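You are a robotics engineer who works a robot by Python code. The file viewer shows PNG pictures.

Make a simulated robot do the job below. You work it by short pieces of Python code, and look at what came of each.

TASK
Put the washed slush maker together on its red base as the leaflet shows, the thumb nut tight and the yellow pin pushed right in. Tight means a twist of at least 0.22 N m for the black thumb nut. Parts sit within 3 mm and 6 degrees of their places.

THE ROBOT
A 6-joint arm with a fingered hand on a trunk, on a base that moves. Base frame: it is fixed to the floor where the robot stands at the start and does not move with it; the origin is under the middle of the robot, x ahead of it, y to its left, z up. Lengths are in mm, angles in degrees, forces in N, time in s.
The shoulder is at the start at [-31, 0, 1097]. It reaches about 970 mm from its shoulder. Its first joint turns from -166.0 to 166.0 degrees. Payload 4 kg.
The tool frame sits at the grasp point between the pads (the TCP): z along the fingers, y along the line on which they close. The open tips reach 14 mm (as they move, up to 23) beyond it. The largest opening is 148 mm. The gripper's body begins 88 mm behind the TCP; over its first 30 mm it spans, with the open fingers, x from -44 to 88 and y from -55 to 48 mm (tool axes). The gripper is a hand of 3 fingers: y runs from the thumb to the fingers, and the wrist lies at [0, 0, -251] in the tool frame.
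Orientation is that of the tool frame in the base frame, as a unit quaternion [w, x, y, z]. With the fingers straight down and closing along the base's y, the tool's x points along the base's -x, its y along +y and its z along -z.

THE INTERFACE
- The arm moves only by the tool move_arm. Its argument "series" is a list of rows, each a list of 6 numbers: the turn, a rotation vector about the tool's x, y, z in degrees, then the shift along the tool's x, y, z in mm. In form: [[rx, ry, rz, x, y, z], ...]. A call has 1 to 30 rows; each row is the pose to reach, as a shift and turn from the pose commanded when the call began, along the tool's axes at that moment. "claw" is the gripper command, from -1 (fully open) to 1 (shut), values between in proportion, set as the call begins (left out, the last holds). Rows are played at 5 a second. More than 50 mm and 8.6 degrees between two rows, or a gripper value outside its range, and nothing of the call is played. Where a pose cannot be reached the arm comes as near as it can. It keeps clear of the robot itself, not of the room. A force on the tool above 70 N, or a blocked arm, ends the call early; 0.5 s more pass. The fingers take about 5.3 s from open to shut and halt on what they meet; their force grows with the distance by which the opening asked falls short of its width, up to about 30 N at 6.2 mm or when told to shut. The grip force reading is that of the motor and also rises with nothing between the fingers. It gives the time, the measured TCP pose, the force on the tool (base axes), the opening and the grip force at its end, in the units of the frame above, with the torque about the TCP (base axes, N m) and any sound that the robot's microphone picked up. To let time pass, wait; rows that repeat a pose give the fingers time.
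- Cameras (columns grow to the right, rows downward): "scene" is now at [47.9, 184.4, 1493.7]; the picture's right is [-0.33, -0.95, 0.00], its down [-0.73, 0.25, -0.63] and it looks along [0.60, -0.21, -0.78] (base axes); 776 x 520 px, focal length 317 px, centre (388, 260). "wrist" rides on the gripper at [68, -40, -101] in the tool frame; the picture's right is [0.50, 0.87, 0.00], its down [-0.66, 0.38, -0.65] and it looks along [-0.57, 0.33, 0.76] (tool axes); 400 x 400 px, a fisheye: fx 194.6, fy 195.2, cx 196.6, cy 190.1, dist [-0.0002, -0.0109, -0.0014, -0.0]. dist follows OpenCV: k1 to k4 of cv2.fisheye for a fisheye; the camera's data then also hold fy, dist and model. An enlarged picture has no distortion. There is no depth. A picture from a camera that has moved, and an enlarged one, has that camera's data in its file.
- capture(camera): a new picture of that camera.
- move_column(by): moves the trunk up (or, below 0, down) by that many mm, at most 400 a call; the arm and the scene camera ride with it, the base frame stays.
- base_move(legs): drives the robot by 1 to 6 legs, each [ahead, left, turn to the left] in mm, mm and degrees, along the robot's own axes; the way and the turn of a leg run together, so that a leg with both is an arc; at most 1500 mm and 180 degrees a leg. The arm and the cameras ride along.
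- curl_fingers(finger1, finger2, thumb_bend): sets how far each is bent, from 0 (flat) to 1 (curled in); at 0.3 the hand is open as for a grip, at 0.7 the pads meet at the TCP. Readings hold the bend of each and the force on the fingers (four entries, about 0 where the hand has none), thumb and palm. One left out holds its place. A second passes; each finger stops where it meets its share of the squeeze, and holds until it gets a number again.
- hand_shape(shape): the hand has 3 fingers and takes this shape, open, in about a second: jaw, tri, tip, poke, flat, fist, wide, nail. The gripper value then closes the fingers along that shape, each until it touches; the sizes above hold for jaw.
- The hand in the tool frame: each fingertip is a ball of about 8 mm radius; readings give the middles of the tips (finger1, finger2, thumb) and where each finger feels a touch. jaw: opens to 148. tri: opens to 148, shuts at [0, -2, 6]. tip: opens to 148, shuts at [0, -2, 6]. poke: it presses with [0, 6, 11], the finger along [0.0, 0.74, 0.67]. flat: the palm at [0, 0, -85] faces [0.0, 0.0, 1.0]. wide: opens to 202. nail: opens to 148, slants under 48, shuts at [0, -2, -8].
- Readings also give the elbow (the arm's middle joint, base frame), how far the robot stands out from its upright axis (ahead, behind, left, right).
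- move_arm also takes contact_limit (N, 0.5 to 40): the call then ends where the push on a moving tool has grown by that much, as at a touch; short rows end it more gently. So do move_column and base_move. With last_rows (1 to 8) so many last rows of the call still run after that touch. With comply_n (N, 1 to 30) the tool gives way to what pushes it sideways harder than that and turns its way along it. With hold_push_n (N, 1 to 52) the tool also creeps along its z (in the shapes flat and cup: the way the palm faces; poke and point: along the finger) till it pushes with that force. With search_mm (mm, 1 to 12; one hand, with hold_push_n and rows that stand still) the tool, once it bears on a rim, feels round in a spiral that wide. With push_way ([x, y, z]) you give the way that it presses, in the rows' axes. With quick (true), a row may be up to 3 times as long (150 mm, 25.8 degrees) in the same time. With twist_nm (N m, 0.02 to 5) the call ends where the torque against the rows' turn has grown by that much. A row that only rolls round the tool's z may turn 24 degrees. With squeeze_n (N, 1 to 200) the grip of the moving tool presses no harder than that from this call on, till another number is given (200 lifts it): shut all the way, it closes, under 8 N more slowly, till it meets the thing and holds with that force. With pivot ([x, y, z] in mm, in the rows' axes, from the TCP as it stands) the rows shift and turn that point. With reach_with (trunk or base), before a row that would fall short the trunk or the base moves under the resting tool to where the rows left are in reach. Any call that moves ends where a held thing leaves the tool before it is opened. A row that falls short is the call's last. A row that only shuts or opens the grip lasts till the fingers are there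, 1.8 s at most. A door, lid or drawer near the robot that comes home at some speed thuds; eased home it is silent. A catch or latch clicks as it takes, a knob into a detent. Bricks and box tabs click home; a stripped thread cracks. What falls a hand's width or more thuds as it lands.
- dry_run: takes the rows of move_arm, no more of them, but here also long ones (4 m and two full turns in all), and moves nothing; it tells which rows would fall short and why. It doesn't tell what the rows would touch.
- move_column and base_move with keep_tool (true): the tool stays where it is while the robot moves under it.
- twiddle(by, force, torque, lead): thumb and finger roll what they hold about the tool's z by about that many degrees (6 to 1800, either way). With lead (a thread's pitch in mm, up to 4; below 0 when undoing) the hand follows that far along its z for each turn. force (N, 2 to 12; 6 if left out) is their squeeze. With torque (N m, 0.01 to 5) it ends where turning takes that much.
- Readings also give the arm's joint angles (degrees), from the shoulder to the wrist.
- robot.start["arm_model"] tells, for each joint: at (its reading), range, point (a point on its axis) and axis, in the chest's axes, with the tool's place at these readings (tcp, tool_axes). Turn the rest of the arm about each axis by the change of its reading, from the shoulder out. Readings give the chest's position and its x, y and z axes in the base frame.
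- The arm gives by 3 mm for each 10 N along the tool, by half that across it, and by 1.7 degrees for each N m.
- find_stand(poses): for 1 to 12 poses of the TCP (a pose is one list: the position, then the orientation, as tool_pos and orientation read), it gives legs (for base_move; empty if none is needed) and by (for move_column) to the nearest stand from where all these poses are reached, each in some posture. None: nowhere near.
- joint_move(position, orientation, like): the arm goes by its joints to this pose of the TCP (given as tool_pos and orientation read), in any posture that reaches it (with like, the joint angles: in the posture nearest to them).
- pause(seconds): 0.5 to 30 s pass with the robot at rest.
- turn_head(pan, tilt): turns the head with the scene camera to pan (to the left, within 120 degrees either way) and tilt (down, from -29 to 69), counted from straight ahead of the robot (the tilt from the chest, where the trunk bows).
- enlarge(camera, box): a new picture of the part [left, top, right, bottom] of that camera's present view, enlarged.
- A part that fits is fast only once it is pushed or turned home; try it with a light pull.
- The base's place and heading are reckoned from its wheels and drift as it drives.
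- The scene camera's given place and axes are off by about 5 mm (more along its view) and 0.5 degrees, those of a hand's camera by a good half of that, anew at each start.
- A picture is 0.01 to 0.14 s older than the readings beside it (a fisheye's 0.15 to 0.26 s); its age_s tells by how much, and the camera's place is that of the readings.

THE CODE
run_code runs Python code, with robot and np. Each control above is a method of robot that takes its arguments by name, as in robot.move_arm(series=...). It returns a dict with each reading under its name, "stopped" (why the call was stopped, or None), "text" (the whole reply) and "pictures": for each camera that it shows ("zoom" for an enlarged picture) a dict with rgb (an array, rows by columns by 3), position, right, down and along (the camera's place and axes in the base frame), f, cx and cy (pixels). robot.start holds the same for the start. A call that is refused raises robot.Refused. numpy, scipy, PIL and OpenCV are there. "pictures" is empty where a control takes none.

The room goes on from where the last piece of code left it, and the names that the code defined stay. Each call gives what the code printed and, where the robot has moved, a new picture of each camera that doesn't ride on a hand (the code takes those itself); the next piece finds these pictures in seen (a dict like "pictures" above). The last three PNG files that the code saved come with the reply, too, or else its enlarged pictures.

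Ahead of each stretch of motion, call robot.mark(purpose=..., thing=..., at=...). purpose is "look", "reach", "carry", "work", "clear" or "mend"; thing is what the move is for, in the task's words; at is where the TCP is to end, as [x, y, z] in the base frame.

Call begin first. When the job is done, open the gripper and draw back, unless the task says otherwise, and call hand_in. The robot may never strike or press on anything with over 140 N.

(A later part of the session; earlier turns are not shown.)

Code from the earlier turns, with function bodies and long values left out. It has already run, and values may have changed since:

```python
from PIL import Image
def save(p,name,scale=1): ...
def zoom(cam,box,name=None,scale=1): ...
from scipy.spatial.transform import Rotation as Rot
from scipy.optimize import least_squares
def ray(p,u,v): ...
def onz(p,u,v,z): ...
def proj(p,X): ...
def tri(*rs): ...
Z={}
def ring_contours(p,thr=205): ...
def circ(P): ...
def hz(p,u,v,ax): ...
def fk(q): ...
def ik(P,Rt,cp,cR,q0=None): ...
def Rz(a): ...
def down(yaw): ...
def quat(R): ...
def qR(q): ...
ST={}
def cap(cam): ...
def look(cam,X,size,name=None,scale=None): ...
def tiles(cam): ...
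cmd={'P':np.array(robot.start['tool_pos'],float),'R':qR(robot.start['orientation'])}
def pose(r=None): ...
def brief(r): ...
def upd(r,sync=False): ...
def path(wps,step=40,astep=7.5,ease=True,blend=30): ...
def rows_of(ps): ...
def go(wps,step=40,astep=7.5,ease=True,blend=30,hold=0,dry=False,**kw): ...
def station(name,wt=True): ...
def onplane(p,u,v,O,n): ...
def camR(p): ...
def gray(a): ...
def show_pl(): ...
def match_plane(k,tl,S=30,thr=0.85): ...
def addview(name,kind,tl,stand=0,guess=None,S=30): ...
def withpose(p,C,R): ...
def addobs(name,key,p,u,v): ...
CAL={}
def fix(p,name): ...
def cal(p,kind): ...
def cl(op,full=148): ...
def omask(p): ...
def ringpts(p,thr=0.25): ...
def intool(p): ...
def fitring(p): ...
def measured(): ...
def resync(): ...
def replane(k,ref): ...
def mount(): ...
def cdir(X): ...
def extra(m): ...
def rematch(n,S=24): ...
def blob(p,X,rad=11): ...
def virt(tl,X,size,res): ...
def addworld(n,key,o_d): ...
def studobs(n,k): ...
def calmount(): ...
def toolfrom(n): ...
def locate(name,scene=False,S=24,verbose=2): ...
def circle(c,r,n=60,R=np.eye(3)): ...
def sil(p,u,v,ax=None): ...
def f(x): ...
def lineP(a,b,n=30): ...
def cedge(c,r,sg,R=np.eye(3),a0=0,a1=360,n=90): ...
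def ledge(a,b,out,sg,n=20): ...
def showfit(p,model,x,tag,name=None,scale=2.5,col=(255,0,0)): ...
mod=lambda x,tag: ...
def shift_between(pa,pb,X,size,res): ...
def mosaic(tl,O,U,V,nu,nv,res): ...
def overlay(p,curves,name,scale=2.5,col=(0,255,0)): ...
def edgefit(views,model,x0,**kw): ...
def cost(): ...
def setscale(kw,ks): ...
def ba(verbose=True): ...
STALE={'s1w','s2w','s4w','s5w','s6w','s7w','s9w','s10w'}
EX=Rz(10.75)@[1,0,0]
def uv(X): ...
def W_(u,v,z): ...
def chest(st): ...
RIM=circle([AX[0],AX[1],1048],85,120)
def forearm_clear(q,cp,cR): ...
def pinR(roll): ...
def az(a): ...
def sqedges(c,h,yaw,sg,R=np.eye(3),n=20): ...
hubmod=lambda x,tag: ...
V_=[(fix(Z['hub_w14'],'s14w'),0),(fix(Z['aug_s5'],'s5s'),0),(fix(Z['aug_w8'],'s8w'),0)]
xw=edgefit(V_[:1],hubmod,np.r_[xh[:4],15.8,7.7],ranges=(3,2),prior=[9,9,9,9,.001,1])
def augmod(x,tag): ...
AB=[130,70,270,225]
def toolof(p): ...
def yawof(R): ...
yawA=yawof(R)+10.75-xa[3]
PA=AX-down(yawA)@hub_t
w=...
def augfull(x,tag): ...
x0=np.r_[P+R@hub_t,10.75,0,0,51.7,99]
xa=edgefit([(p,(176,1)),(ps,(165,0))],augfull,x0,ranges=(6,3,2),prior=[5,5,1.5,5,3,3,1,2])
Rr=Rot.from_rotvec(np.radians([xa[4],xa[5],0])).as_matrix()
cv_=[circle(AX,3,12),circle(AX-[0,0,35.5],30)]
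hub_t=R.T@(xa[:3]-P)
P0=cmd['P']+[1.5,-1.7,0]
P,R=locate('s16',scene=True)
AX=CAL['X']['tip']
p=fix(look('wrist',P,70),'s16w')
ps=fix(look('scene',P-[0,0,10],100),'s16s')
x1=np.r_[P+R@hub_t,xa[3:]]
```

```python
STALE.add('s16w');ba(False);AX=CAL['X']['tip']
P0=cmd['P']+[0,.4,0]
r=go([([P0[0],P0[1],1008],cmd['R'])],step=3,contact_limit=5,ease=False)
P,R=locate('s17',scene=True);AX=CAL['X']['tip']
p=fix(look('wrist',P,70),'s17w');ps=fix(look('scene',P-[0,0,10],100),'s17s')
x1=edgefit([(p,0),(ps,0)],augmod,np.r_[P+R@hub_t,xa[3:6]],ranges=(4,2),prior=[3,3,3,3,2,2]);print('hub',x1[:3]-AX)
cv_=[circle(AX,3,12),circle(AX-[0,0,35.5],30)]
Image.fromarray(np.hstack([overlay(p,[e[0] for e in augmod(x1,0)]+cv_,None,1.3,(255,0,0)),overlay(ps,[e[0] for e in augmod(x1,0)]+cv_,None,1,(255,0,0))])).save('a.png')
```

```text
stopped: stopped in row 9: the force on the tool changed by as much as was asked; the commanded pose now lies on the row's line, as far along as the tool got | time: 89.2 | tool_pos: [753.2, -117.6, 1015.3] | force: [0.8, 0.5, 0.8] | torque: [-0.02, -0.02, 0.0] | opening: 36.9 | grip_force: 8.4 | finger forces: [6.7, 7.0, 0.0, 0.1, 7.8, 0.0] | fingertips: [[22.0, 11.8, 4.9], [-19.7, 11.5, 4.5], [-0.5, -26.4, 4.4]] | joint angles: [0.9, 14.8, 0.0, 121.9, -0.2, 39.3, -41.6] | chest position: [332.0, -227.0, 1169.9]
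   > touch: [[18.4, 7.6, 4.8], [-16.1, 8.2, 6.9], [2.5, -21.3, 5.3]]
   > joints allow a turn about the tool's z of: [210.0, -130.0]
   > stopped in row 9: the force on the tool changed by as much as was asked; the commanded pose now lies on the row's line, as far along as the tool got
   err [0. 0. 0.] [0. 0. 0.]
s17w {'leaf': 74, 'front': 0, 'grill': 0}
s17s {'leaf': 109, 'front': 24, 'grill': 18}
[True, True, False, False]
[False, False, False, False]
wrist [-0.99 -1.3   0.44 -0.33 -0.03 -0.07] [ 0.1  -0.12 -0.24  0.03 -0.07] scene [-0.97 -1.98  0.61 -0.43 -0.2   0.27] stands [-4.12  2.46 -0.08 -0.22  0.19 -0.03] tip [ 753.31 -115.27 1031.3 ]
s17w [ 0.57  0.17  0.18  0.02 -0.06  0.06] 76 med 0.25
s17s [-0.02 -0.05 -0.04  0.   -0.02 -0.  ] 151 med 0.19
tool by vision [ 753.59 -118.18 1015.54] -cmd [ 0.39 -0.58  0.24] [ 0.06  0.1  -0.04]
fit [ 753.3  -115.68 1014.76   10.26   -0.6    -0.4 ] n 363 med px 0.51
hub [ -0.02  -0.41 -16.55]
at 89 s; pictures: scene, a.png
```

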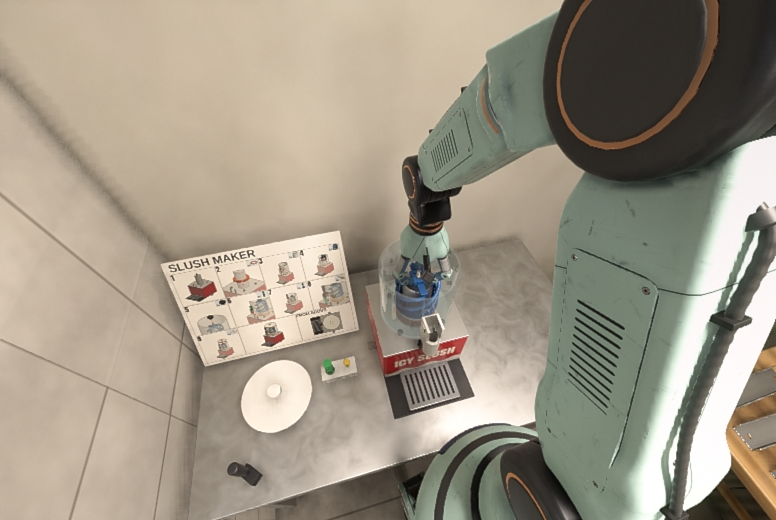

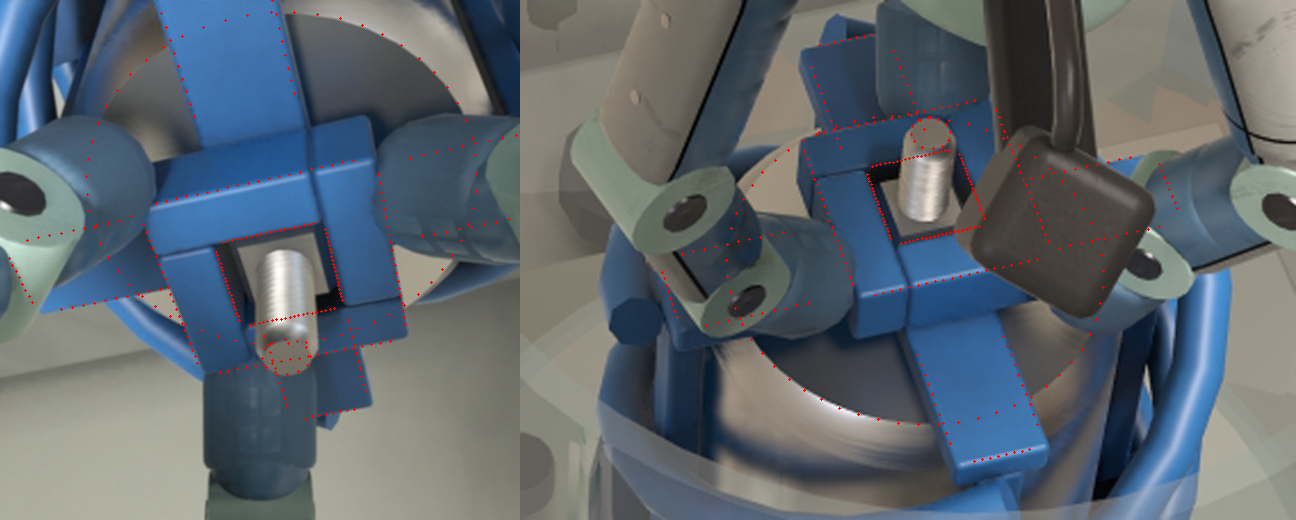

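```python
HUBTOP=x1[2]
addobs('s14w','hub',dict(fix(Z['hub_w14'],'s14w')),*proj(V_[0][0],xw[:3])[0])
robot.mark(purpose='clear',thing='blue auger',at=[753,-118,1090])
r=go([(cmd['P'],cmd['R'])],claw=cl(52),squeeze_n=200)
resync();NUT=CAL['X']['nut'];print(NUT)
robot.mark(purpose='reach',thing='black thumb nut',at=[NUT[0],NUT[1],740])
N0=NUT-EX*6
w=[([754,-117,1105],down(-25)),([N0[0]-12,N0[1],1100],down(35)),([N0[0],N0[1],960],down(40.75)),([N0[0],N0[1],790],down(40.75))]
q=r['joint angles'];cp=np.array(r['chest position']);cR=np.array(r['chest axes']).T
for P_,R_ in path(w,step=32)[::2]:
    q,e=ik(P_,R_,cp,cR,q);print(uv(P_),round(yawof(R_)),forearm_clear(q,cp,cR),uv(P_+R_@[85,-49,-100]))
r=go(w,step=32,hold=1)
P,R=locate('s18');print(r['stands out'],Rz(-15.1)@(P-[364.4,-216.3,0]))
save(ST['s18']['wrist'],'a.png',2.5);Z['nut_w18']=look('wrist',NUT,55,'b.png')
p=cal(look('scene',W_(110,-15,1040),330),'scene')
_,_,jp=fk(r['joint angles']);jp=[cp+cR@x for x in jp];fa=jp[4]-jp[3];fa/=np.linalg.norm(fa);side=np.cross([0,0,1],fa);side/=np.linalg.norm(side);dn=np.cross(side,fa)
overlay(p,[np.array([jp[4]-fa*t+side*38+dn*d for t in range(0,260,10)]) for d in (-34,34)]+[RIM],'c.png',1.8,(255,0,0));
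```

```text
stopped: None | time: 90.5 | tool_pos: [753.2, -117.9, 1015.8] | force: [-0.2, -0.5, 1.5] | torque: [0.07, -0.02, 0.04] | opening: 56.9 | grip_force: 0.0 | finger forces: [1.1, 1.2, 0.1, 0.0, 0.0, 0.0] | fingertips: [[30.5, 18.3, 5.5], [-34.7, 19.9, 6.1], [0.7, -34.8, 4.8]] | joint angles: [0.9, 14.8, 0.0, 121.9, -0.1, 39.4, -41.7] | chest position: [332.0, -227.2, 1169.9]
   > mean force: [-0.07, 0.25, 1.03]
   > touch: [[28.8, 21.0, 15.2], [-30.6, 24.1, 15.9], -]
   > joints allow a turn about the tool's z of: [210.0, -130.0]
   err [-0.  -0.3  0.5] [ 0.03  0.11 -0.  ]
resync [ 0.37 -0.32  0.3 ] [ 0.1   0.16 -0.01]
[962.74 -92.43 740.64]
[  -0.16   -2.53 1027.92] -33 (54.6, 88.7) [ -95.43   20.25 1128.07]
[   0.6    -2.07 1081.25] -27 (129.1, 163.1) [ -96.48   11.74 1181.3 ]
[  29.13   -3.71 1104.25] -16 (185.9, 220.0) [ -68.83   -9.2  1204.25]
[  75.29   -6.73 1103.05] -2 (219.9, 254.1) [ -18.2   -36.47 1203.05]
[ 121.45   -9.75 1101.84] 13 (251.0, 285.2) [  38.32  -61.86 1201.84]
[ 167.61  -12.77 1100.64] 27 (276.7, 311.0) [ 100.1   -83.95 1200.64]
[ 194.6   -14.83 1071.3 ] 36 (260.6, 295.0) [ 138.87  -95.58 1171.3 ]
[ 199.81  -15.82 1009.99] 39 (207.2, 241.7) [ 147.68  -98.94 1109.99]
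[203.75 -16.57 948.58] 41 (158.1, 192.7) [ 154.64 -101.5  1048.58]
[204.02 -16.62 887.  ] 41 (112.6, 147.4) [ 154.91 -101.55  987.  ]
[204.02 -16.62 825.41] 41 (73.0, 107.9) [ 154.91 -101.55  925.41]
[204.02 -16.62 790.  ] 41 (52.5, 87.5) [ 154.91 -101.55  890.  ]
stopped: None | time: 95.6 | tool_pos: [957.7, -94.5, 791.6] | force: [-0.2, -0.2, 0.6] | torque: [0.01, 0.01, -0.01] | opening: 52.9 | grip_force: 0.0 | finger forces: [0.0, 0.1, 0.1, 0.1, 0.0, 0.0] | fingertips: [[29.8, 17.6, 5.7], [-29.9, 17.3, 5.9], [0.7, -34.8, 4.8]] | joint angles: [3.6, 62.4, 0.0, 73.8, 0.3, 39.9, -118.9] | chest position: [332.0, -227.1, 1169.9]
   > joints allow a turn about the tool's z of: [290.0, -50.0]
   err [ 0.85 -0.95  1.6 ] [-0.15  0.07 -0.25]
s18w {'leaf': 0, 'front': 0, 'grill': 0}
[False, False, False, False]
wrist [-1.04 -1.27  0.46 -0.33 -0.02 -0.08] [ 0.05 -0.13 -0.29  0.03 -0.07] scene [-0.8  -1.99  0.79 -0.43 -0.22  0.26] stands [-4.06  2.36 -0.08 -0.21  0.24 -0.03] tip [ 753.29 -115.21 1031.34]
s17s [-0.02 -0.04 -0.05  0.   -0.02 -0.  ] 151 med 0.19
s18w [0. 0. 0. 0. 0. 0.] 0 med None
tool by vision [956.7  -94.49 792.91] -cmd [-0.14 -0.94  2.91] [-0.14  0.05 -0.27]
[651.0, 260.0, 353.0, 260.0] [603.59 -36.69 792.91]
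at 96 s; pictures: scene, a.png, b.png, c.png
```

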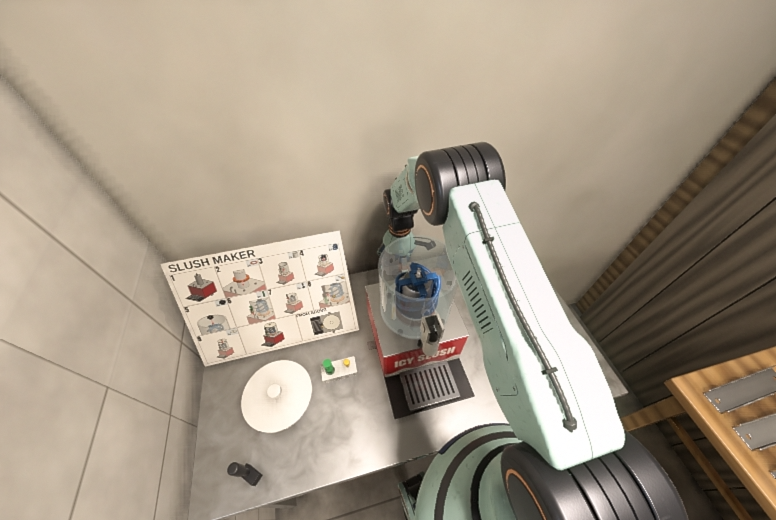

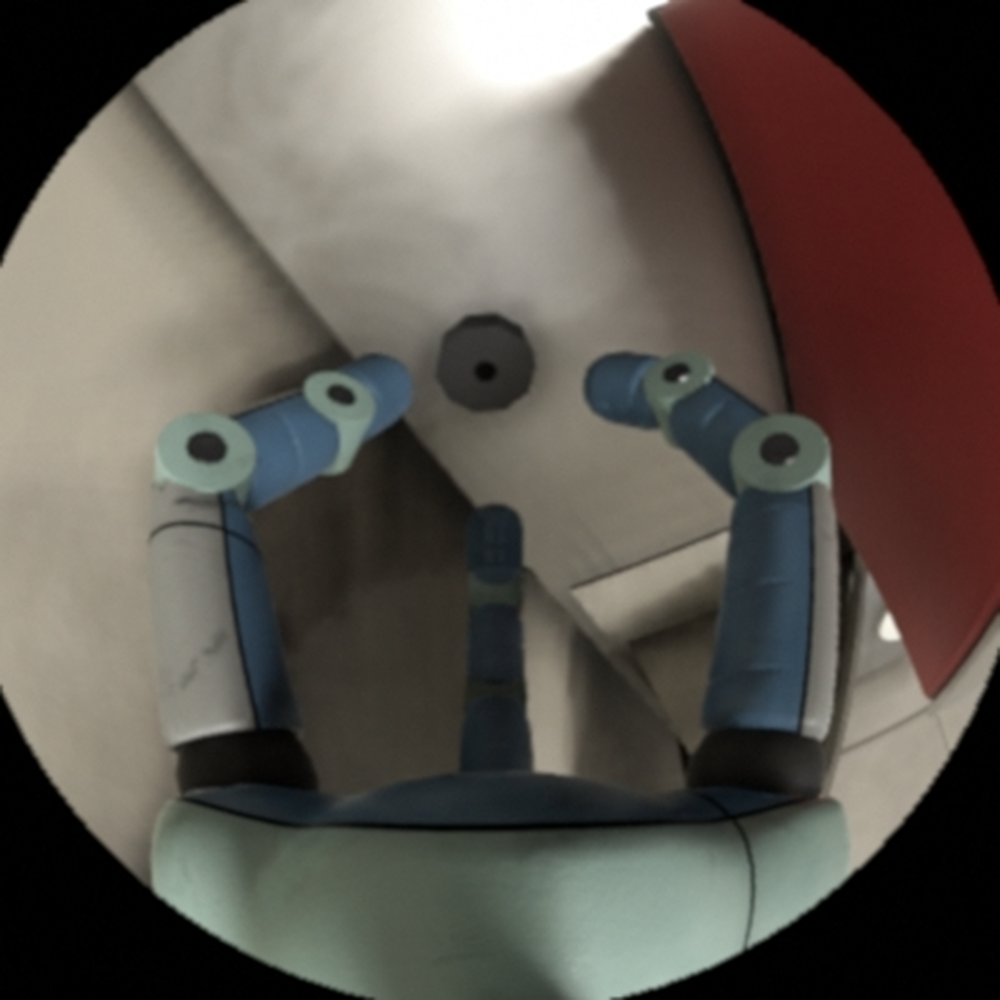

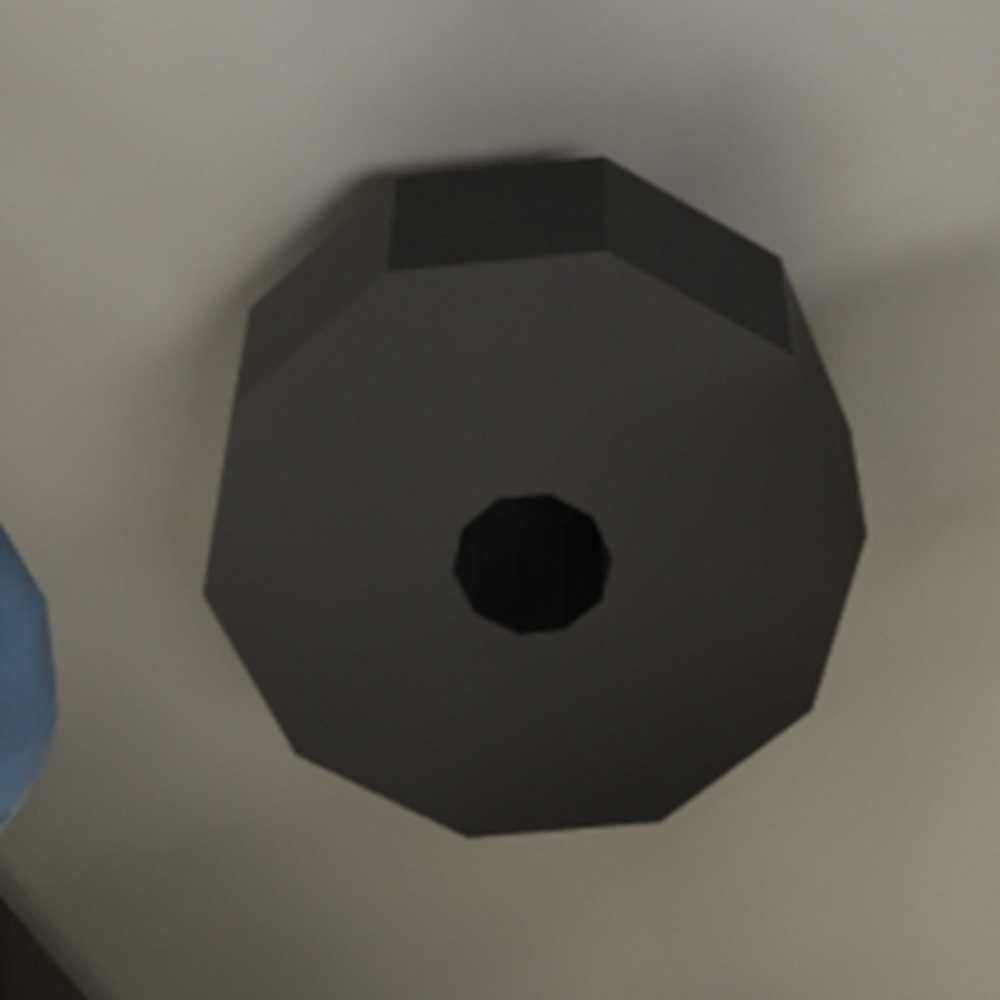

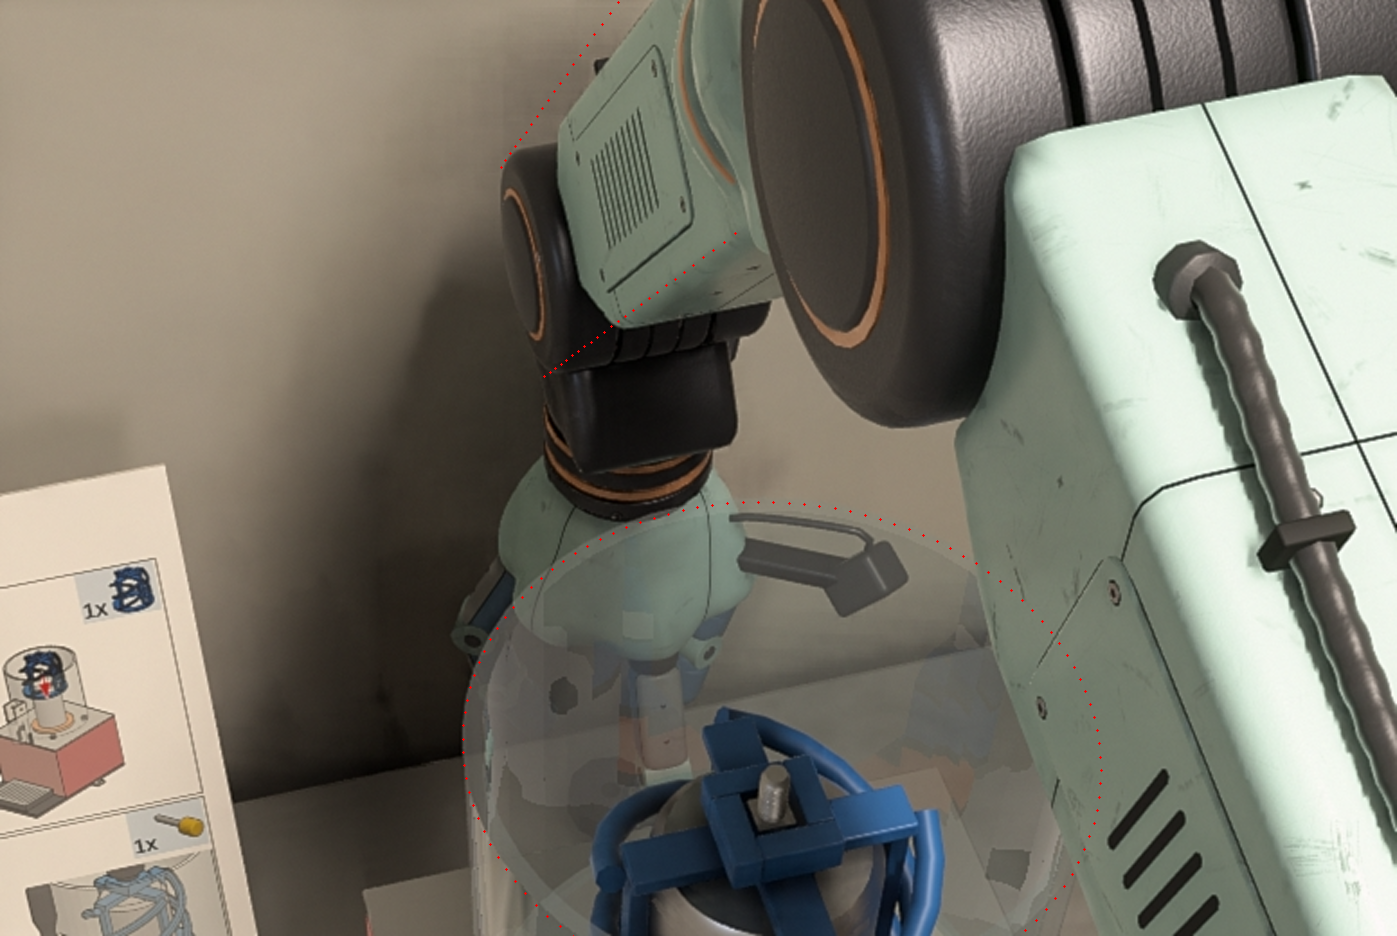

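```python
p=fix(Z['nut_w18'],'s18w')
C10=[(388,271),(606,250),(791,353),(866,533),(812,710),(662,820),(469,838),(296,752),(204,594),(237,405)]
for z in (739,741,743): print(z,circ(np.array([onz(p,u/2.5,v/2.5,z) for u,v in C10])))
p8=fix(Z['nut_w8'],'s8w');print('dia',sil(p8,302/2,440/2,NUT),sil(p8,494/2,440/2,NUT))
c=circ(np.array([onz(p,u/2.5,v/2.5,741) for u,v in C10]))
tgt=np.r_[c[:2]-(P-cmd['P'])[:2]*.6,738.5];print(tgt)
r=go([(np.r_[tgt[:2],765],cmd['R']),(tgt,cmd['R'])],step=5,blend=5,contact_limit=3,ease=False,claw=cl(47))
save(cap('wrist'),'a.png',2.5)
```

```text
739 [961.98 -90.22  18.39   0.05]
741 [961.58 -91.26  18.15   0.05]
743 [961.19 -92.29  17.91   0.05]
dia -16.72 17.52
[961.67 -90.69 738.5 ]
stopped: None | time: 98.2 | tool_pos: [961.3, -91.4, 739.8] | force: [0.7, -0.4, 0.5] | torque: [0.01, -0.01, 0.01] | opening: 46.2 | grip_force: 0.1 | finger forces: [0.1, 0.0, 0.0, 0.0, 0.0, 0.0] | fingertips: [[27.3, 14.9, 6.0], [-26.9, 16.0, 5.9], [-0.1, -31.9, 6.3]] | joint angles: [3.3, 69.4, 0.0, 68.2, 0.3, 38.4, -118.6] | chest position: [332.2, -227.1, 1169.9]
   > joints allow a turn about the tool's z of: [290.0, -50.0]
   err [-0.37 -0.71  1.3 ] [-0.15  0.07 -0.25]
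at 98 s; pictures: scene, a.png
```

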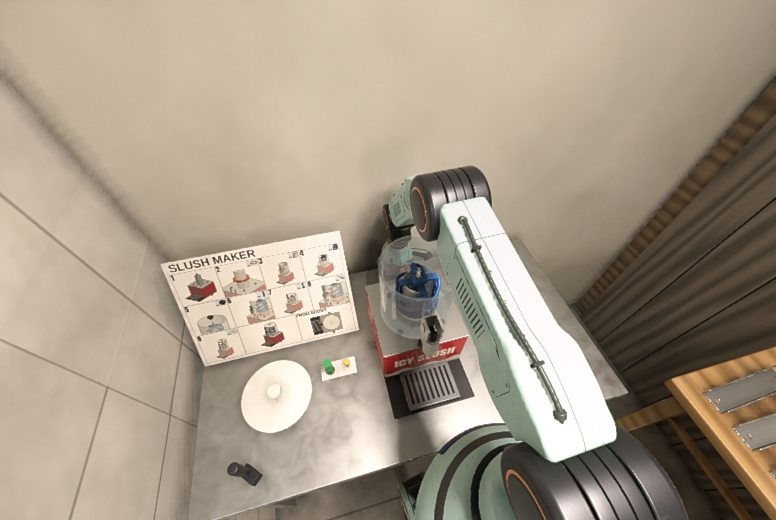

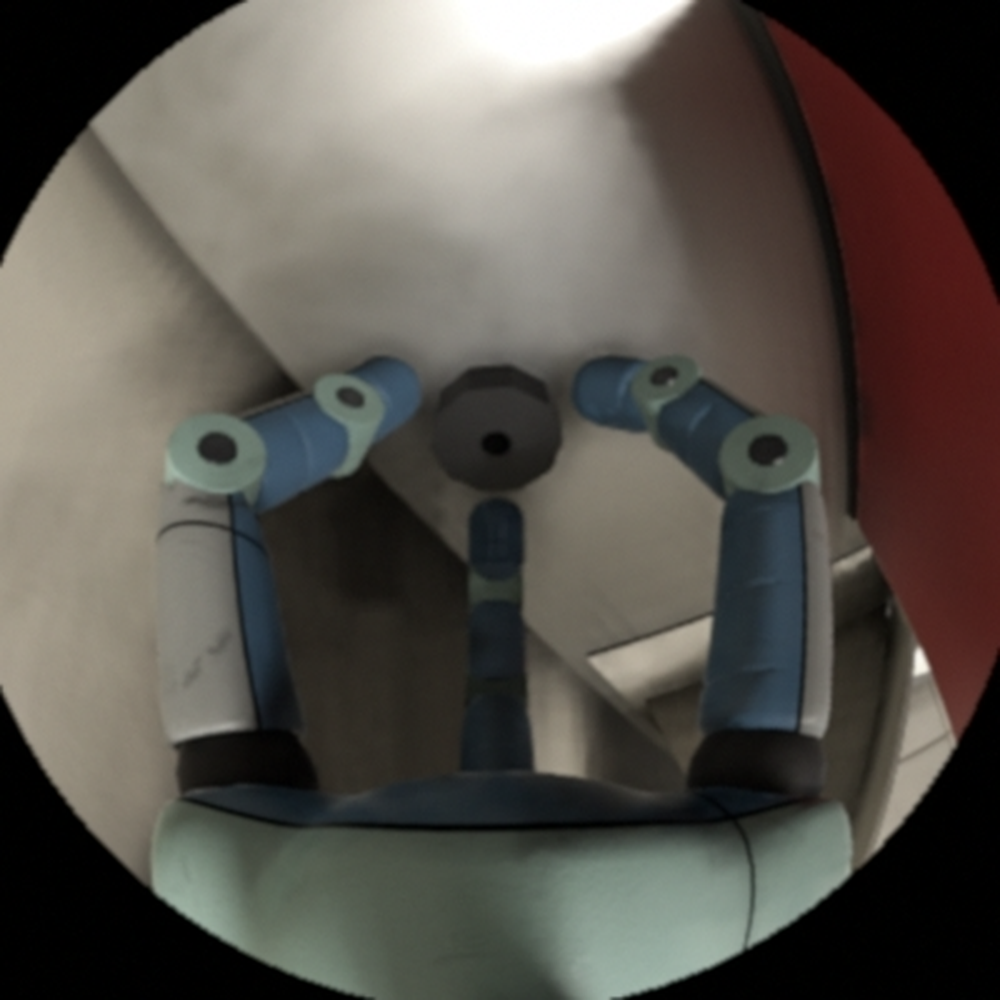

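```python
r=go([(cmd['P'],cmd['R'])],claw=1,squeeze_n=5)
if r['grip_force']<3.5: r=upd(robot.pause(seconds=0.5));brief(r)
NB=[160,138,238,210]
if r['grip_force']>3.5:
    robot.mark(purpose='carry',thing='black thumb nut',at=[753,-115,1048])
    r=go([(cmd['P']+[0,0,16]-EX*2,cmd['R'])],step=4,ease=False)
Z['nut_h0']=zoom('wrist',NB,'a.png',2.5)
```

```text
stopped: None | time: 99.5 | tool_pos: [961.3, -91.5, 739.9] | force: [-0.2, 0.1, 1.3] | torque: [-0.03, -0.02, -0.01] | opening: 31.0 | grip_force: 5.2 | finger forces: [4.3, 4.1, 0.1, 0.0, 4.4, 0.1] | fingertips: [[19.1, 11.0, 5.7], [-20.4, 10.9, 6.2], [-0.4, -22.7, 6.7]] | joint angles: [3.3, 69.4, 0.0, 68.2, 0.3, 38.4, -118.6] | chest position: [332.1, -227.1, 1169.9]
   > mean force: [-0.01, 0.11, 0.01]
   > touch: [[14.7, 6.8, 5.7], [-16.2, 7.1, 5.4], [-0.1, -18.1, 5.3]]
   > joints allow a turn about the tool's z of: [290.0, -50.0]
   err [-0.37 -0.81  1.4 ] [ 0.    0.   -0.25]
stopped: None | time: 101.0 | tool_pos: [959.3, -92.0, 755.3] | force: [0.6, 0.3, -0.9] | torque: [0.02, 0.0, 0.04] | opening: 31.1 | grip_force: 5.0 | finger forces: [4.7, 3.8, 0.0, 0.0, 4.8, 0.0] | fingertips: [[20.1, 11.4, 6.2], [-19.8, 12.6, 6.4], [-0.4, -22.7, 6.7]] | joint angles: [3.3, 67.1, 0.0, 70.5, 0.3, 38.4, -118.7] | chest position: [332.0, -227.1, 1169.9]
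   > touch: [[15.4, 6.6, 6.3], [-16.2, 7.7, 5.7], [-0.8, -18.2, 6.2]]
   > joints allow a turn about the tool's z of: [290.0, -50.0]
   err [-0.41 -0.94  0.8 ] [-0.11 -0.04 -0.25]
at 101 s; pictures: scene, a.png
```

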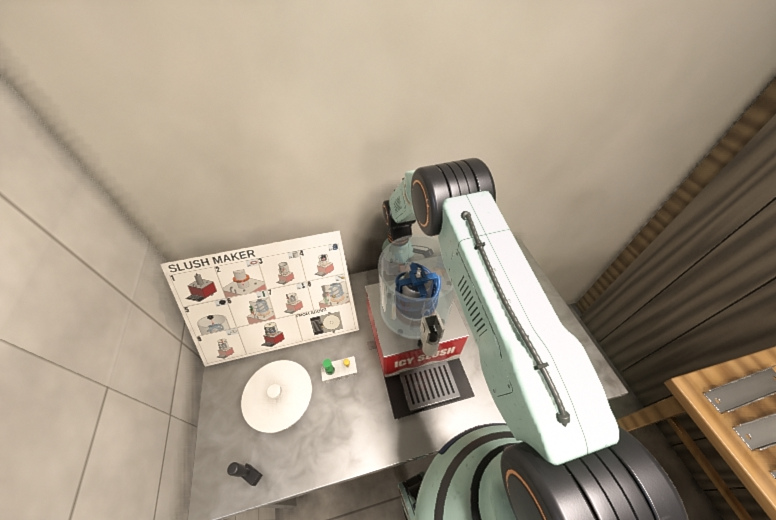

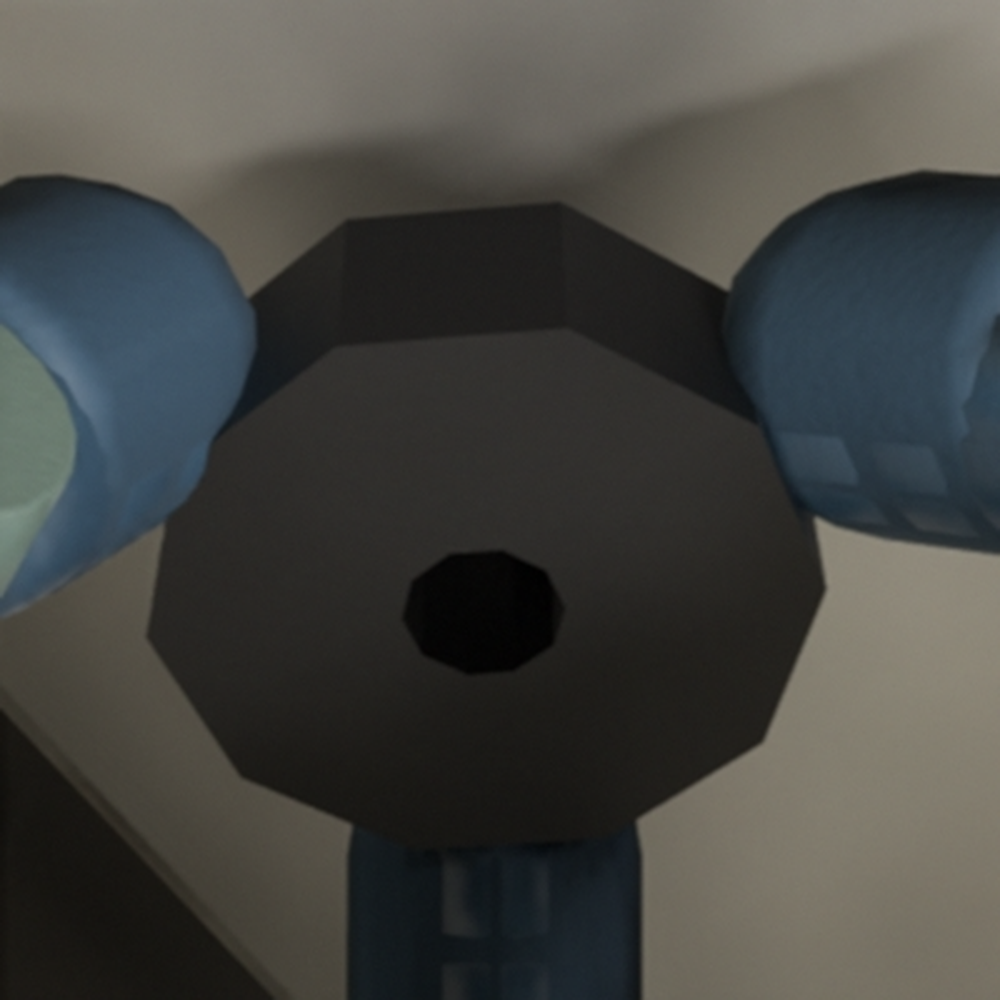

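```python
def nutmod(x,tag):
    Rr=Rot.from_rotvec(np.radians([x[4],x[5],0])).as_matrix();c=np.array(x[:3]);out=[]
    for k in range(10):
        a=c+18*Rr@az(x[3]+36*k);b=c+18*Rr@az(x[3]+36*k+36);n=Rr@az(x[3]+36*k+18);out.append(ledge(a,b,n,0,10))
        if tag is not None and k in tag: out.append(ledge(a-x[6]*Rr[:,2],b-x[6]*Rr[:,2],n,1,10))
    return out
p=cal(Z['nut_h0'],'wrist');P,R=toolof(p)
top={0:(337,346),1:(568,328),3:(825,588),4:(763,741),7:(242,776),8:(147,635)};bot={0:(347,219),1:(561,202)}
X0=onz(p,337/2.5,346/2.5,P[2]+1)-P;X1=onz(p,568/2.5,328/2.5,P[2]+1)-P;a0_=np.degrees(np.arctan2(X0[1],X0[0]));sg=np.sign(np.cross(X0,X1)[2])
def f(x):
    Rr=Rot.from_rotvec(np.radians([x[4],x[5],0])).as_matrix();c=np.array(x[:3])
    return np.r_[np.concatenate([proj(p,c+18*Rr@az(x[3]+sg*36*k)-h*Rr[:,2])[0]*2.5-np.array(q) for D,h in ((top,0),(bot,x[6])) for k,q in D.items()]),x[4:6]]
s_=least_squares(f,np.r_[P+[0,0,1],a0_,0,0,13]);print(s_.x,np.round(s_.fun,1));nut_t=R.T@(s_.x[:3]-P);print(nut_t);nut_x=s_.x.copy();nut_yaw=yawof(R)
resync();AX=CAL['X']['tip'];RN=down(40.75);PN=AX-RN@nut_t
w=[(np.r_[N0[:2],960],RN),([N0[0]-25,N0[1]-3,1108],RN),([PN[0]+15,PN[1],1105],RN),([PN[0],PN[1],1060],RN)]
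r=go(w,step=32,hold=2,blend=25)
P,R=locate('s19',scene=True);AX=CAL['X']['tip'];print('nut top',P+R@nut_t-AX)
p=fix(look('wrist',P-[0,0,15],80),'s19w');ps=fix(look('scene',P-[0,0,15],90),'s19s')
x1=np.r_[P+R@nut_t,nut_x[3]+yawof(R)-nut_yaw,nut_x[4:]];cv_=[circle(AX,3,12)]
Image.fromarray(np.hstack([overlay(p,[e[0] for e in nutmod(x1,None)]+cv_,None,1.3,(255,0,0)),overlay(ps,[e[0] for e in nutmod(x1,None)]+cv_,None,1,(255,0,0))])).save('a.png')
```

```text
[959.27 -91.89 756.66 -86.12  -0.31   0.07  12.01] [ 0.3 -0.1 -0.7  0.   0.9 -0.2 -0.6  0.1 -0.3 -0.3  0.1  0.5  0.4  0.2 -0.2 -0.1 -0.3  0.1]
[-0.33 -0.6  -1.54]
resync [-0.74 -0.76  0.71] [-0.12 -0.09 -0.26]
stopped: None | time: 105.6 | tool_pos: [753.3, -115.3, 1060.4] | force: [-0.1, 0.1, -0.1] | torque: [0.01, 0.0, 0.01] | opening: 31.4 | grip_force: 4.7 | finger forces: [4.5, 4.3, 0.0, 0.0, 5.4, 0.0] | fingertips: [[20.1, 11.4, 6.2], [-20.2, 10.4, 6.0], [-0.1, -24.0, 6.6]] | joint angles: [0.8, 10.1, 0.0, 119.3, 0.2, 46.6, -116.4] | chest position: [332.1, -227.1, 1169.9]
   > mean force: [0.31, 0.03, -0.52]
   > touch: [[13.8, 7.1, 5.9], [-15.4, 6.8, 6.0], [0.4, -17.4, 6.0]]
   > joints allow a turn about the tool's z of: [290.0, -50.0]
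   err [ 0.65 -0.33  0.4 ] [-0.04  0.11  0.11]
s19w {'leaf': 73, 'front': 0, 'grill': 0}
s19s {'leaf': 109, 'front': 24, 'grill': 18}
[False, False, False, True]
[False, False, False, False]
wrist [-1.16 -1.26  0.45 -0.32  0.01 -0.07] [-0.2  -0.24 -0.3  -0.04 -0.07] scene [-0.27 -1.9   0.68 -0.44 -0.25  0.25] stands [-4.22  2.22 -0.07 -0.25  0.2  -0.03] tip [ 753.21 -115.36 1031.18]
s19w [ 0.66  0.53  0.64 -0.04  0.02 -0.12] 74 med 0.21
s19s [-0.05 -0.03 -0.07  0.   -0.01 -0.  ] 151 med 0.17
tool by vision [ 753.7  -117.01 1060.43] -cmd [ 1.05 -2.03  0.43] [-0.06  0.12  0.15]
nut top [ 1.14 -1.88 30.79]
at 106 s; pictures: scene, a.png
```

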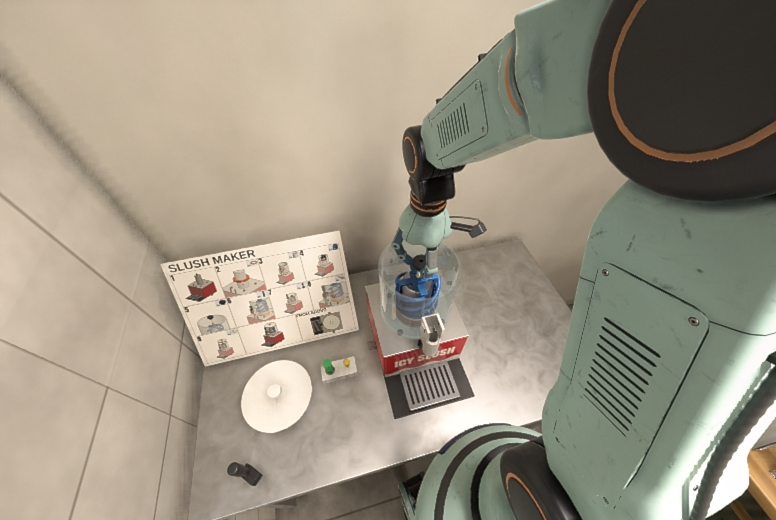

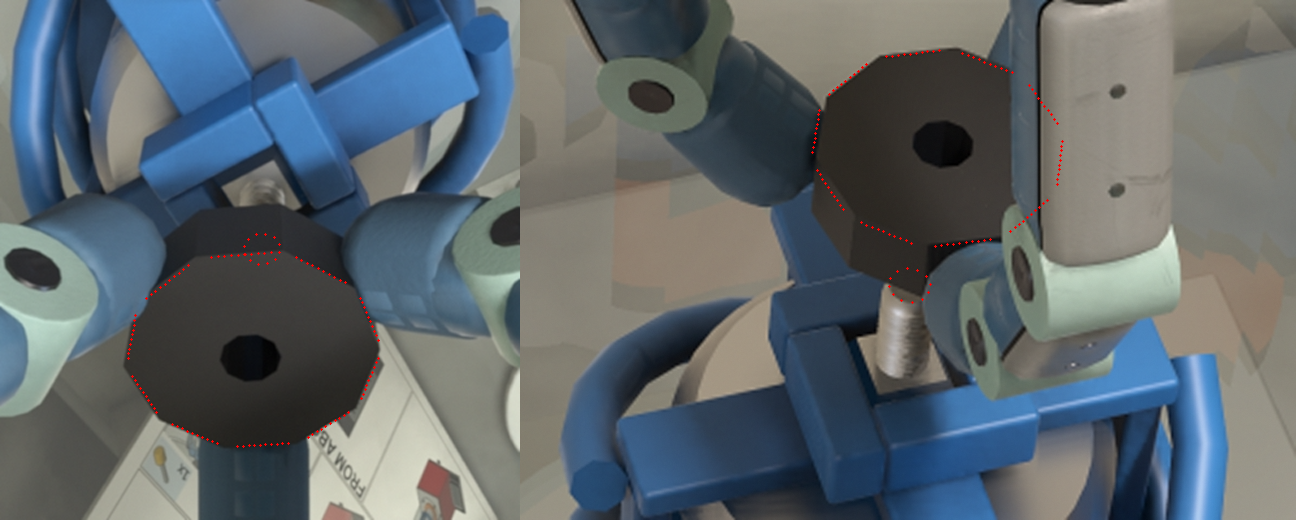

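```python
print('wrist: nut',sil(p,251/1.3,358/1.3),'stud',sil(p,263/1.3,198/1.3));print('scene: nut',sil(ps,423,144.5),'stud',sil(ps,382,340))
Xn,e_=tri(ray(p,251/1.3,358/1.3),ray(ps,423,144.5));print(Xn-AX,e_)
d=(Xn-AX)[:2]
P0=cmd['P']-np.r_[d,0]
r=go([([P0[0],P0[1],1053],cmd['R'])],step=3,ease=False,hold=2)
def nutcheck(name='a.png'):
    cap('scene');cap('wrist');P,R=measured()
    p=cal(look('wrist',P-[0,0,15],80),'wrist');ps=cal(look('scene',P-[0,0,15],90),'scene')
    Image.fromarray(np.hstack([overlay(p,[],None,1.3),ps['rgb']])).save(name);return p,ps
P,R=locate('s20',scene=True);AX=CAL['X']['tip'];print('nut top',P+R@nut_t-AX)
p,ps=nutcheck()
```

```text
wrist: nut -1.99 stud 0.4
scene: nut -2.28 stud 0.2
[ 1.18 -2.55 31.34] [0.09, 0.09]
stopped: None | time: 106.6 | tool_pos: [752.3, -112.4, 1052.8] | force: [-0.9, -1.3, -0.5] | torque: [-0.03, -0.01, -0.02] | opening: 32.2 | grip_force: 4.7 | finger forces: [4.3, 4.1, 0.0, 0.1, 5.5, 0.1] | fingertips: [[19.2, 9.5, 5.3], [-20.2, 10.4, 6.0], [-0.1, -24.0, 6.6]] | joint angles: [0.3, 10.9, 0.0, 119.9, 0.1, 45.3, -115.9] | chest position: [332.1, -227.1, 1169.9]
   > mean force: [0.08, 0.11, -0.07]
   > touch: [[16.5, 7.2, 6.0], [-15.9, 7.4, 5.5], [0.2, -18.7, 6.4]]
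   > joints allow a turn about the tool's z of: [280.0, -50.0]
   err [ 0.83  0.02 -0.2 ] [0.07 0.15 0.21]
s20w {'leaf': 71, 'front': 0, 'grill': 0}
s20s {'leaf': 109, 'front': 24, 'grill': 18}
[False, False, False, False]
[False, False, False, False]
wrist [-1.2  -1.34  0.37 -0.32  0.02 -0.07] [-0.27 -0.24 -0.17 -0.13 -0.07] scene [-0.09 -1.74  0.62 -0.44 -0.27  0.26] stands [-4.26  2.16 -0.07 -0.26  0.21 -0.03] tip [ 753.06 -115.37 1031.12]
s20w [ 0.39 -0.08  0.39 -0.03  0.02 -0.02] 71 med 0.18
s20s [-0.    0.01 -0.1   0.   -0.01 -0.  ] 151 med 0.17
tool by vision [ 752.23 -113.65 1052.14] -cmd [ 0.76 -1.23 -0.86] [-0.07  0.18  0.15]
nut top [-0.18  1.49 22.56]
at 107 s; pictures: scene, a.png
```

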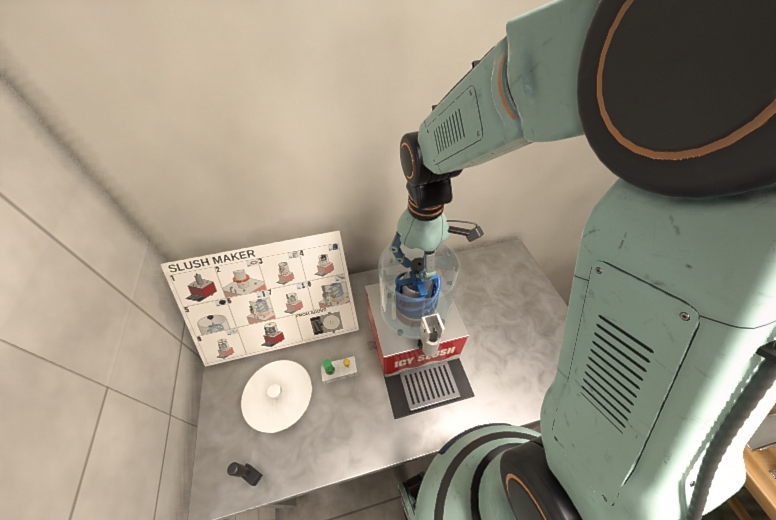

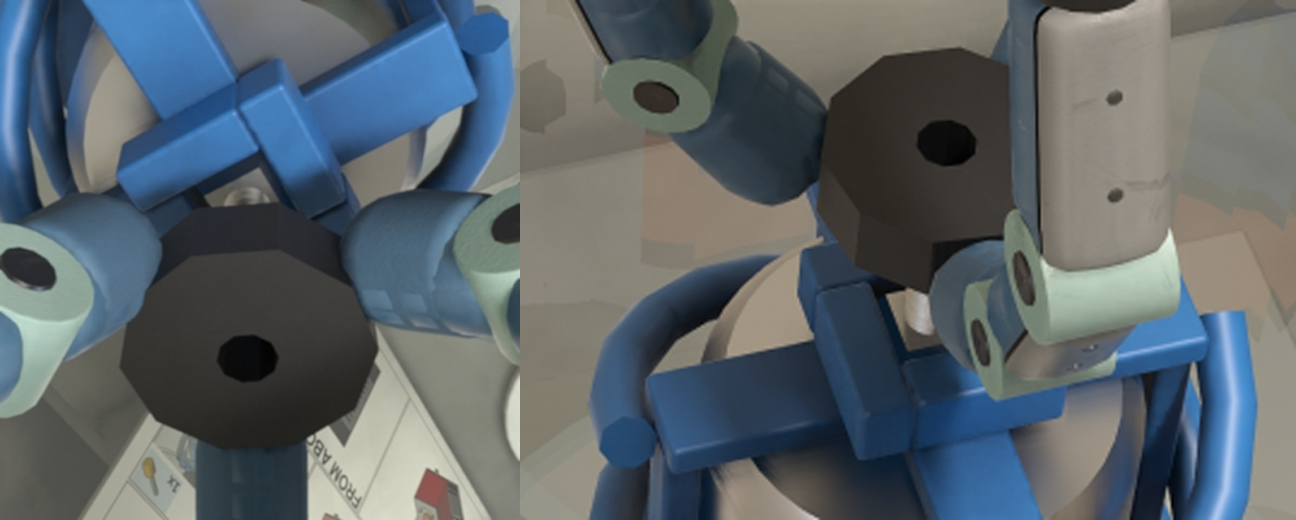

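```python
p=fix(p,'s20w');ps=fix(ps,'s20s')
print('wrist: nut',sil(p,248/1.3,358.5/1.3),'stud',sil(p,244.5/1.3,196/1.3));print('scene: nut',sil(ps,427,143.5))
Xn,e_=tri(ray(p,248/1.3,358.5/1.3),ray(ps,427,143.5));print(Xn-AX,e_)
d=(Xn-AX)[:2]*0.8
P0=cmd['P']-np.r_[d,0]
r=go([([P0[0],P0[1],1038],cmd['R'])],step=1.5,ease=False,contact_limit=2)
P,R=locate('s21',scene=True);AX=CAL['X']['tip'];print('nut top',P+R@nut_t-AX)
p,ps=nutcheck()
```

```text
wrist: nut 0.25 stud -0.13
scene: nut 0.49
[-0.08  0.5  23.37] [0.03, 0.03]
stopped: stopped in row 6: the force on the tool changed by as much as was asked; the commanded pose now lies on the row's line, as far along as the tool got | time: 108.2 | tool_pos: [752.5, -112.8, 1048.1] | force: [-0.3, -0.4, -0.4] | torque: [-0.03, 0.05, -0.02] | opening: 32.0 | grip_force: 5.1 | finger forces: [4.6, 4.0, 0.1, 0.0, 5.5, 0.1] | fingertips: [[19.2, 9.5, 5.3], [-20.2, 10.4, 6.0], [-0.1, -24.0, 6.6]] | joint angles: [0.3, 11.5, 0.0, 120.0, 0.1, 44.6, -116.0] | chest position: [332.0, -227.1, 1169.9]
   > touch: [[16.0, 6.0, 4.8], [-15.6, 7.0, 6.0], [-0.4, -18.5, 5.1]]
   > joints allow a turn about the tool's z of: [280.0, -50.0]
   > stopped in row 6: the force on the tool changed by as much as was asked; the commanded pose now lies on the row's line, as far along as the tool got
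   err [0. 0. 0.] [0. 0. 0.]
s21w {'leaf': 70, 'front': 0, 'grill': 0}
s21s {'leaf': 109, 'front': 24, 'grill': 18}
[False, False, False, True]
[False, False, False, False]
wrist [-1.25 -1.33  0.36 -0.31  0.04 -0.07] [-0.36 -0.26 -0.17 -0.15 -0.07] scene [ 0.12 -1.7   0.55 -0.44 -0.28  0.26] stands [-4.35  2.13 -0.07 -0.27  0.19 -0.03] tip [ 753.03 -115.42 1031.03]
s21w [ 0.34  0.3   0.51 -0.06  0.02 -0.  ] 71 med 0.17
s21s [-0.05  0.01 -0.07  0.01 -0.01 -0.  ] 151 med 0.15
tool by vision [ 753.22 -113.91 1047.61] -cmd [ 0.72 -1.11 -0.49] [ 0.04 -0.05 -0.07]
nut top [ 0.83  1.28 18.13]
at 108 s; pictures: scene, a.png
```

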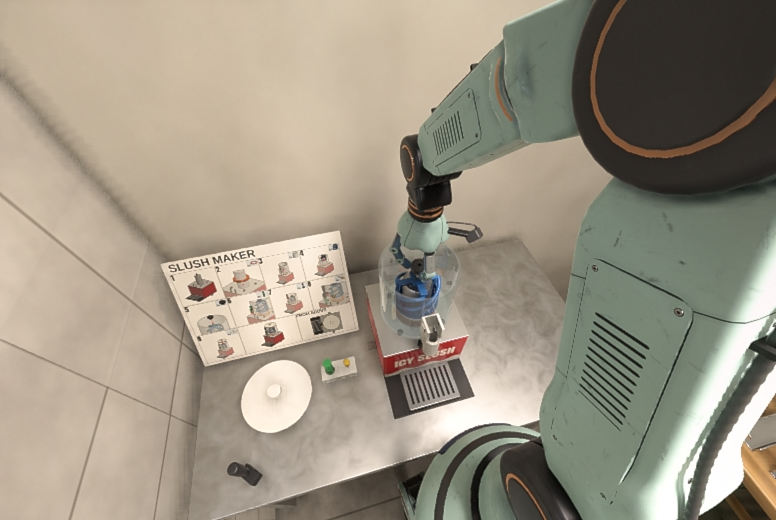

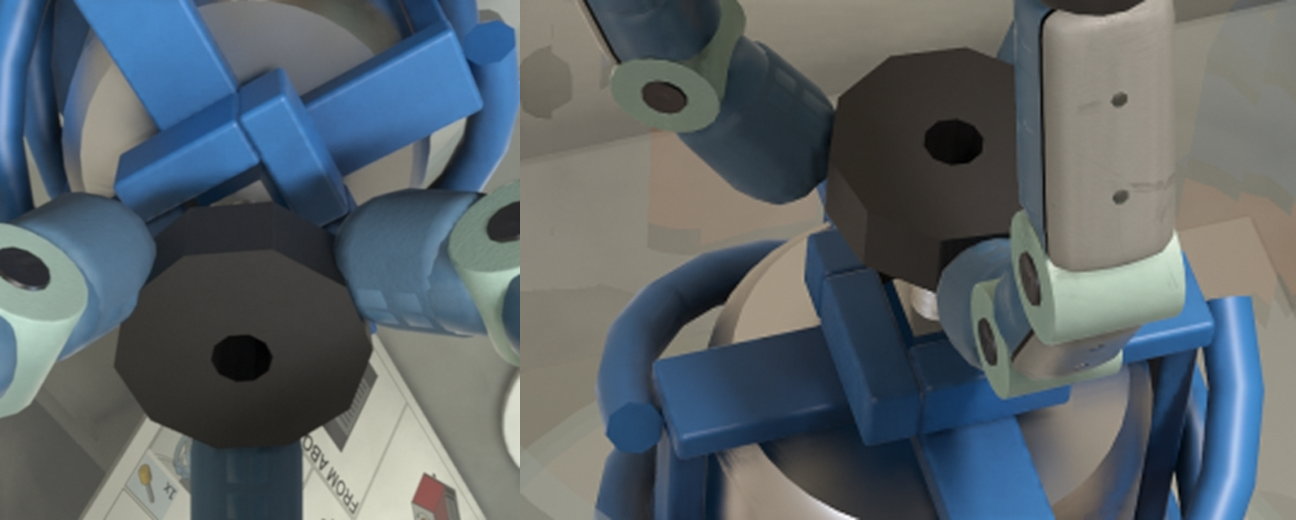

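```python
p=fix(p,'s21w');ps=fix(ps,'s21s')
Xn,e_=tri(ray(p,242/1.3,358/1.3),ray(ps,434,142));print(Xn-AX,e_);nut_t=R.T@(Xn-P);print('in tool',nut_t);Xn0=Xn-AX
robot.mark(purpose='work',thing='black thumb nut',at=[753,-115,1034])
rows=[[0,0,a,0,0,0] for a in [10,26]+list(range(46,267,20))]
r=upd(robot.move_arm(series=rows,hold_push_n=2.5,twist_nm=0.12,pivot=[float(nut_t[0]),float(nut_t[1]),0]),sync=True);brief(r)
P,R=locate('s22',scene=True);AX=CAL['X']['tip'];print('nut top',P+R@nut_t-AX)
p,ps=nutcheck()
```

```text
[ 0.91  0.03 19.08] [0.01, 0.01]
in tool [ 0.43 -1.59 -2.49]
stopped: None | time: 111.5 | tool_pos: [752.4, -115.5, 1037.2] | force: [-2.8, 0.1, -0.1] | torque: [0.02, 0.04, 0.03] | opening: 31.6 | grip_force: 5.1 | finger forces: [4.1, 4.8, 0.0, 0.0, 4.5, 0.0] | fingertips: [[18.3, 11.3, 6.3], [-20.2, 10.4, 6.0], [-0.1, -24.0, 6.6]] | joint angles: [0.8, 12.3, 0.0, 121.0, 0.3, 42.7, 149.8] | chest position: [331.8, -226.9, 1169.9]
   > touch: [[14.7, 7.1, 6.0], [-15.4, 6.3, 6.6], [0.4, -17.1, 6.1]]
   > joints allow a turn about the tool's z of: [20.0, -320.0]
s22w {'leaf': 3, 'front': 0, 'grill': 0}
s22s {'leaf': 109, 'front': 24, 'grill': 18}
[False, False, False, False]
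[False, False, False, False]
wrist [-1.55 -1.2   0.42 -0.27  0.04 -0.22] [-0.85 -0.93 -0.45 -0.48 -0.06] scene [ 0.39 -1.88  0.77 -0.46 -0.26  0.12] stands [-4.56  1.42 -0.07 -0.26 -0.07 -0.03] tip [ 753.22 -116.02 1030.76]
s22w [-0.45  1.89  2.22  0.42 -0.02  0.14] 3 med 1.64
s22s [-0.01 -0.06 -0.04  0.   -0.01 -0.01] 151 med 0.15
tool by vision [ 750.4  -114.23 1039.5 ] -cmd [-2.    1.27  2.3 ] [ 0.49 -0.07  0.06]
nut top [-1.39  2.57 11.24]
at 112 s; pictures: scene, a.png
```

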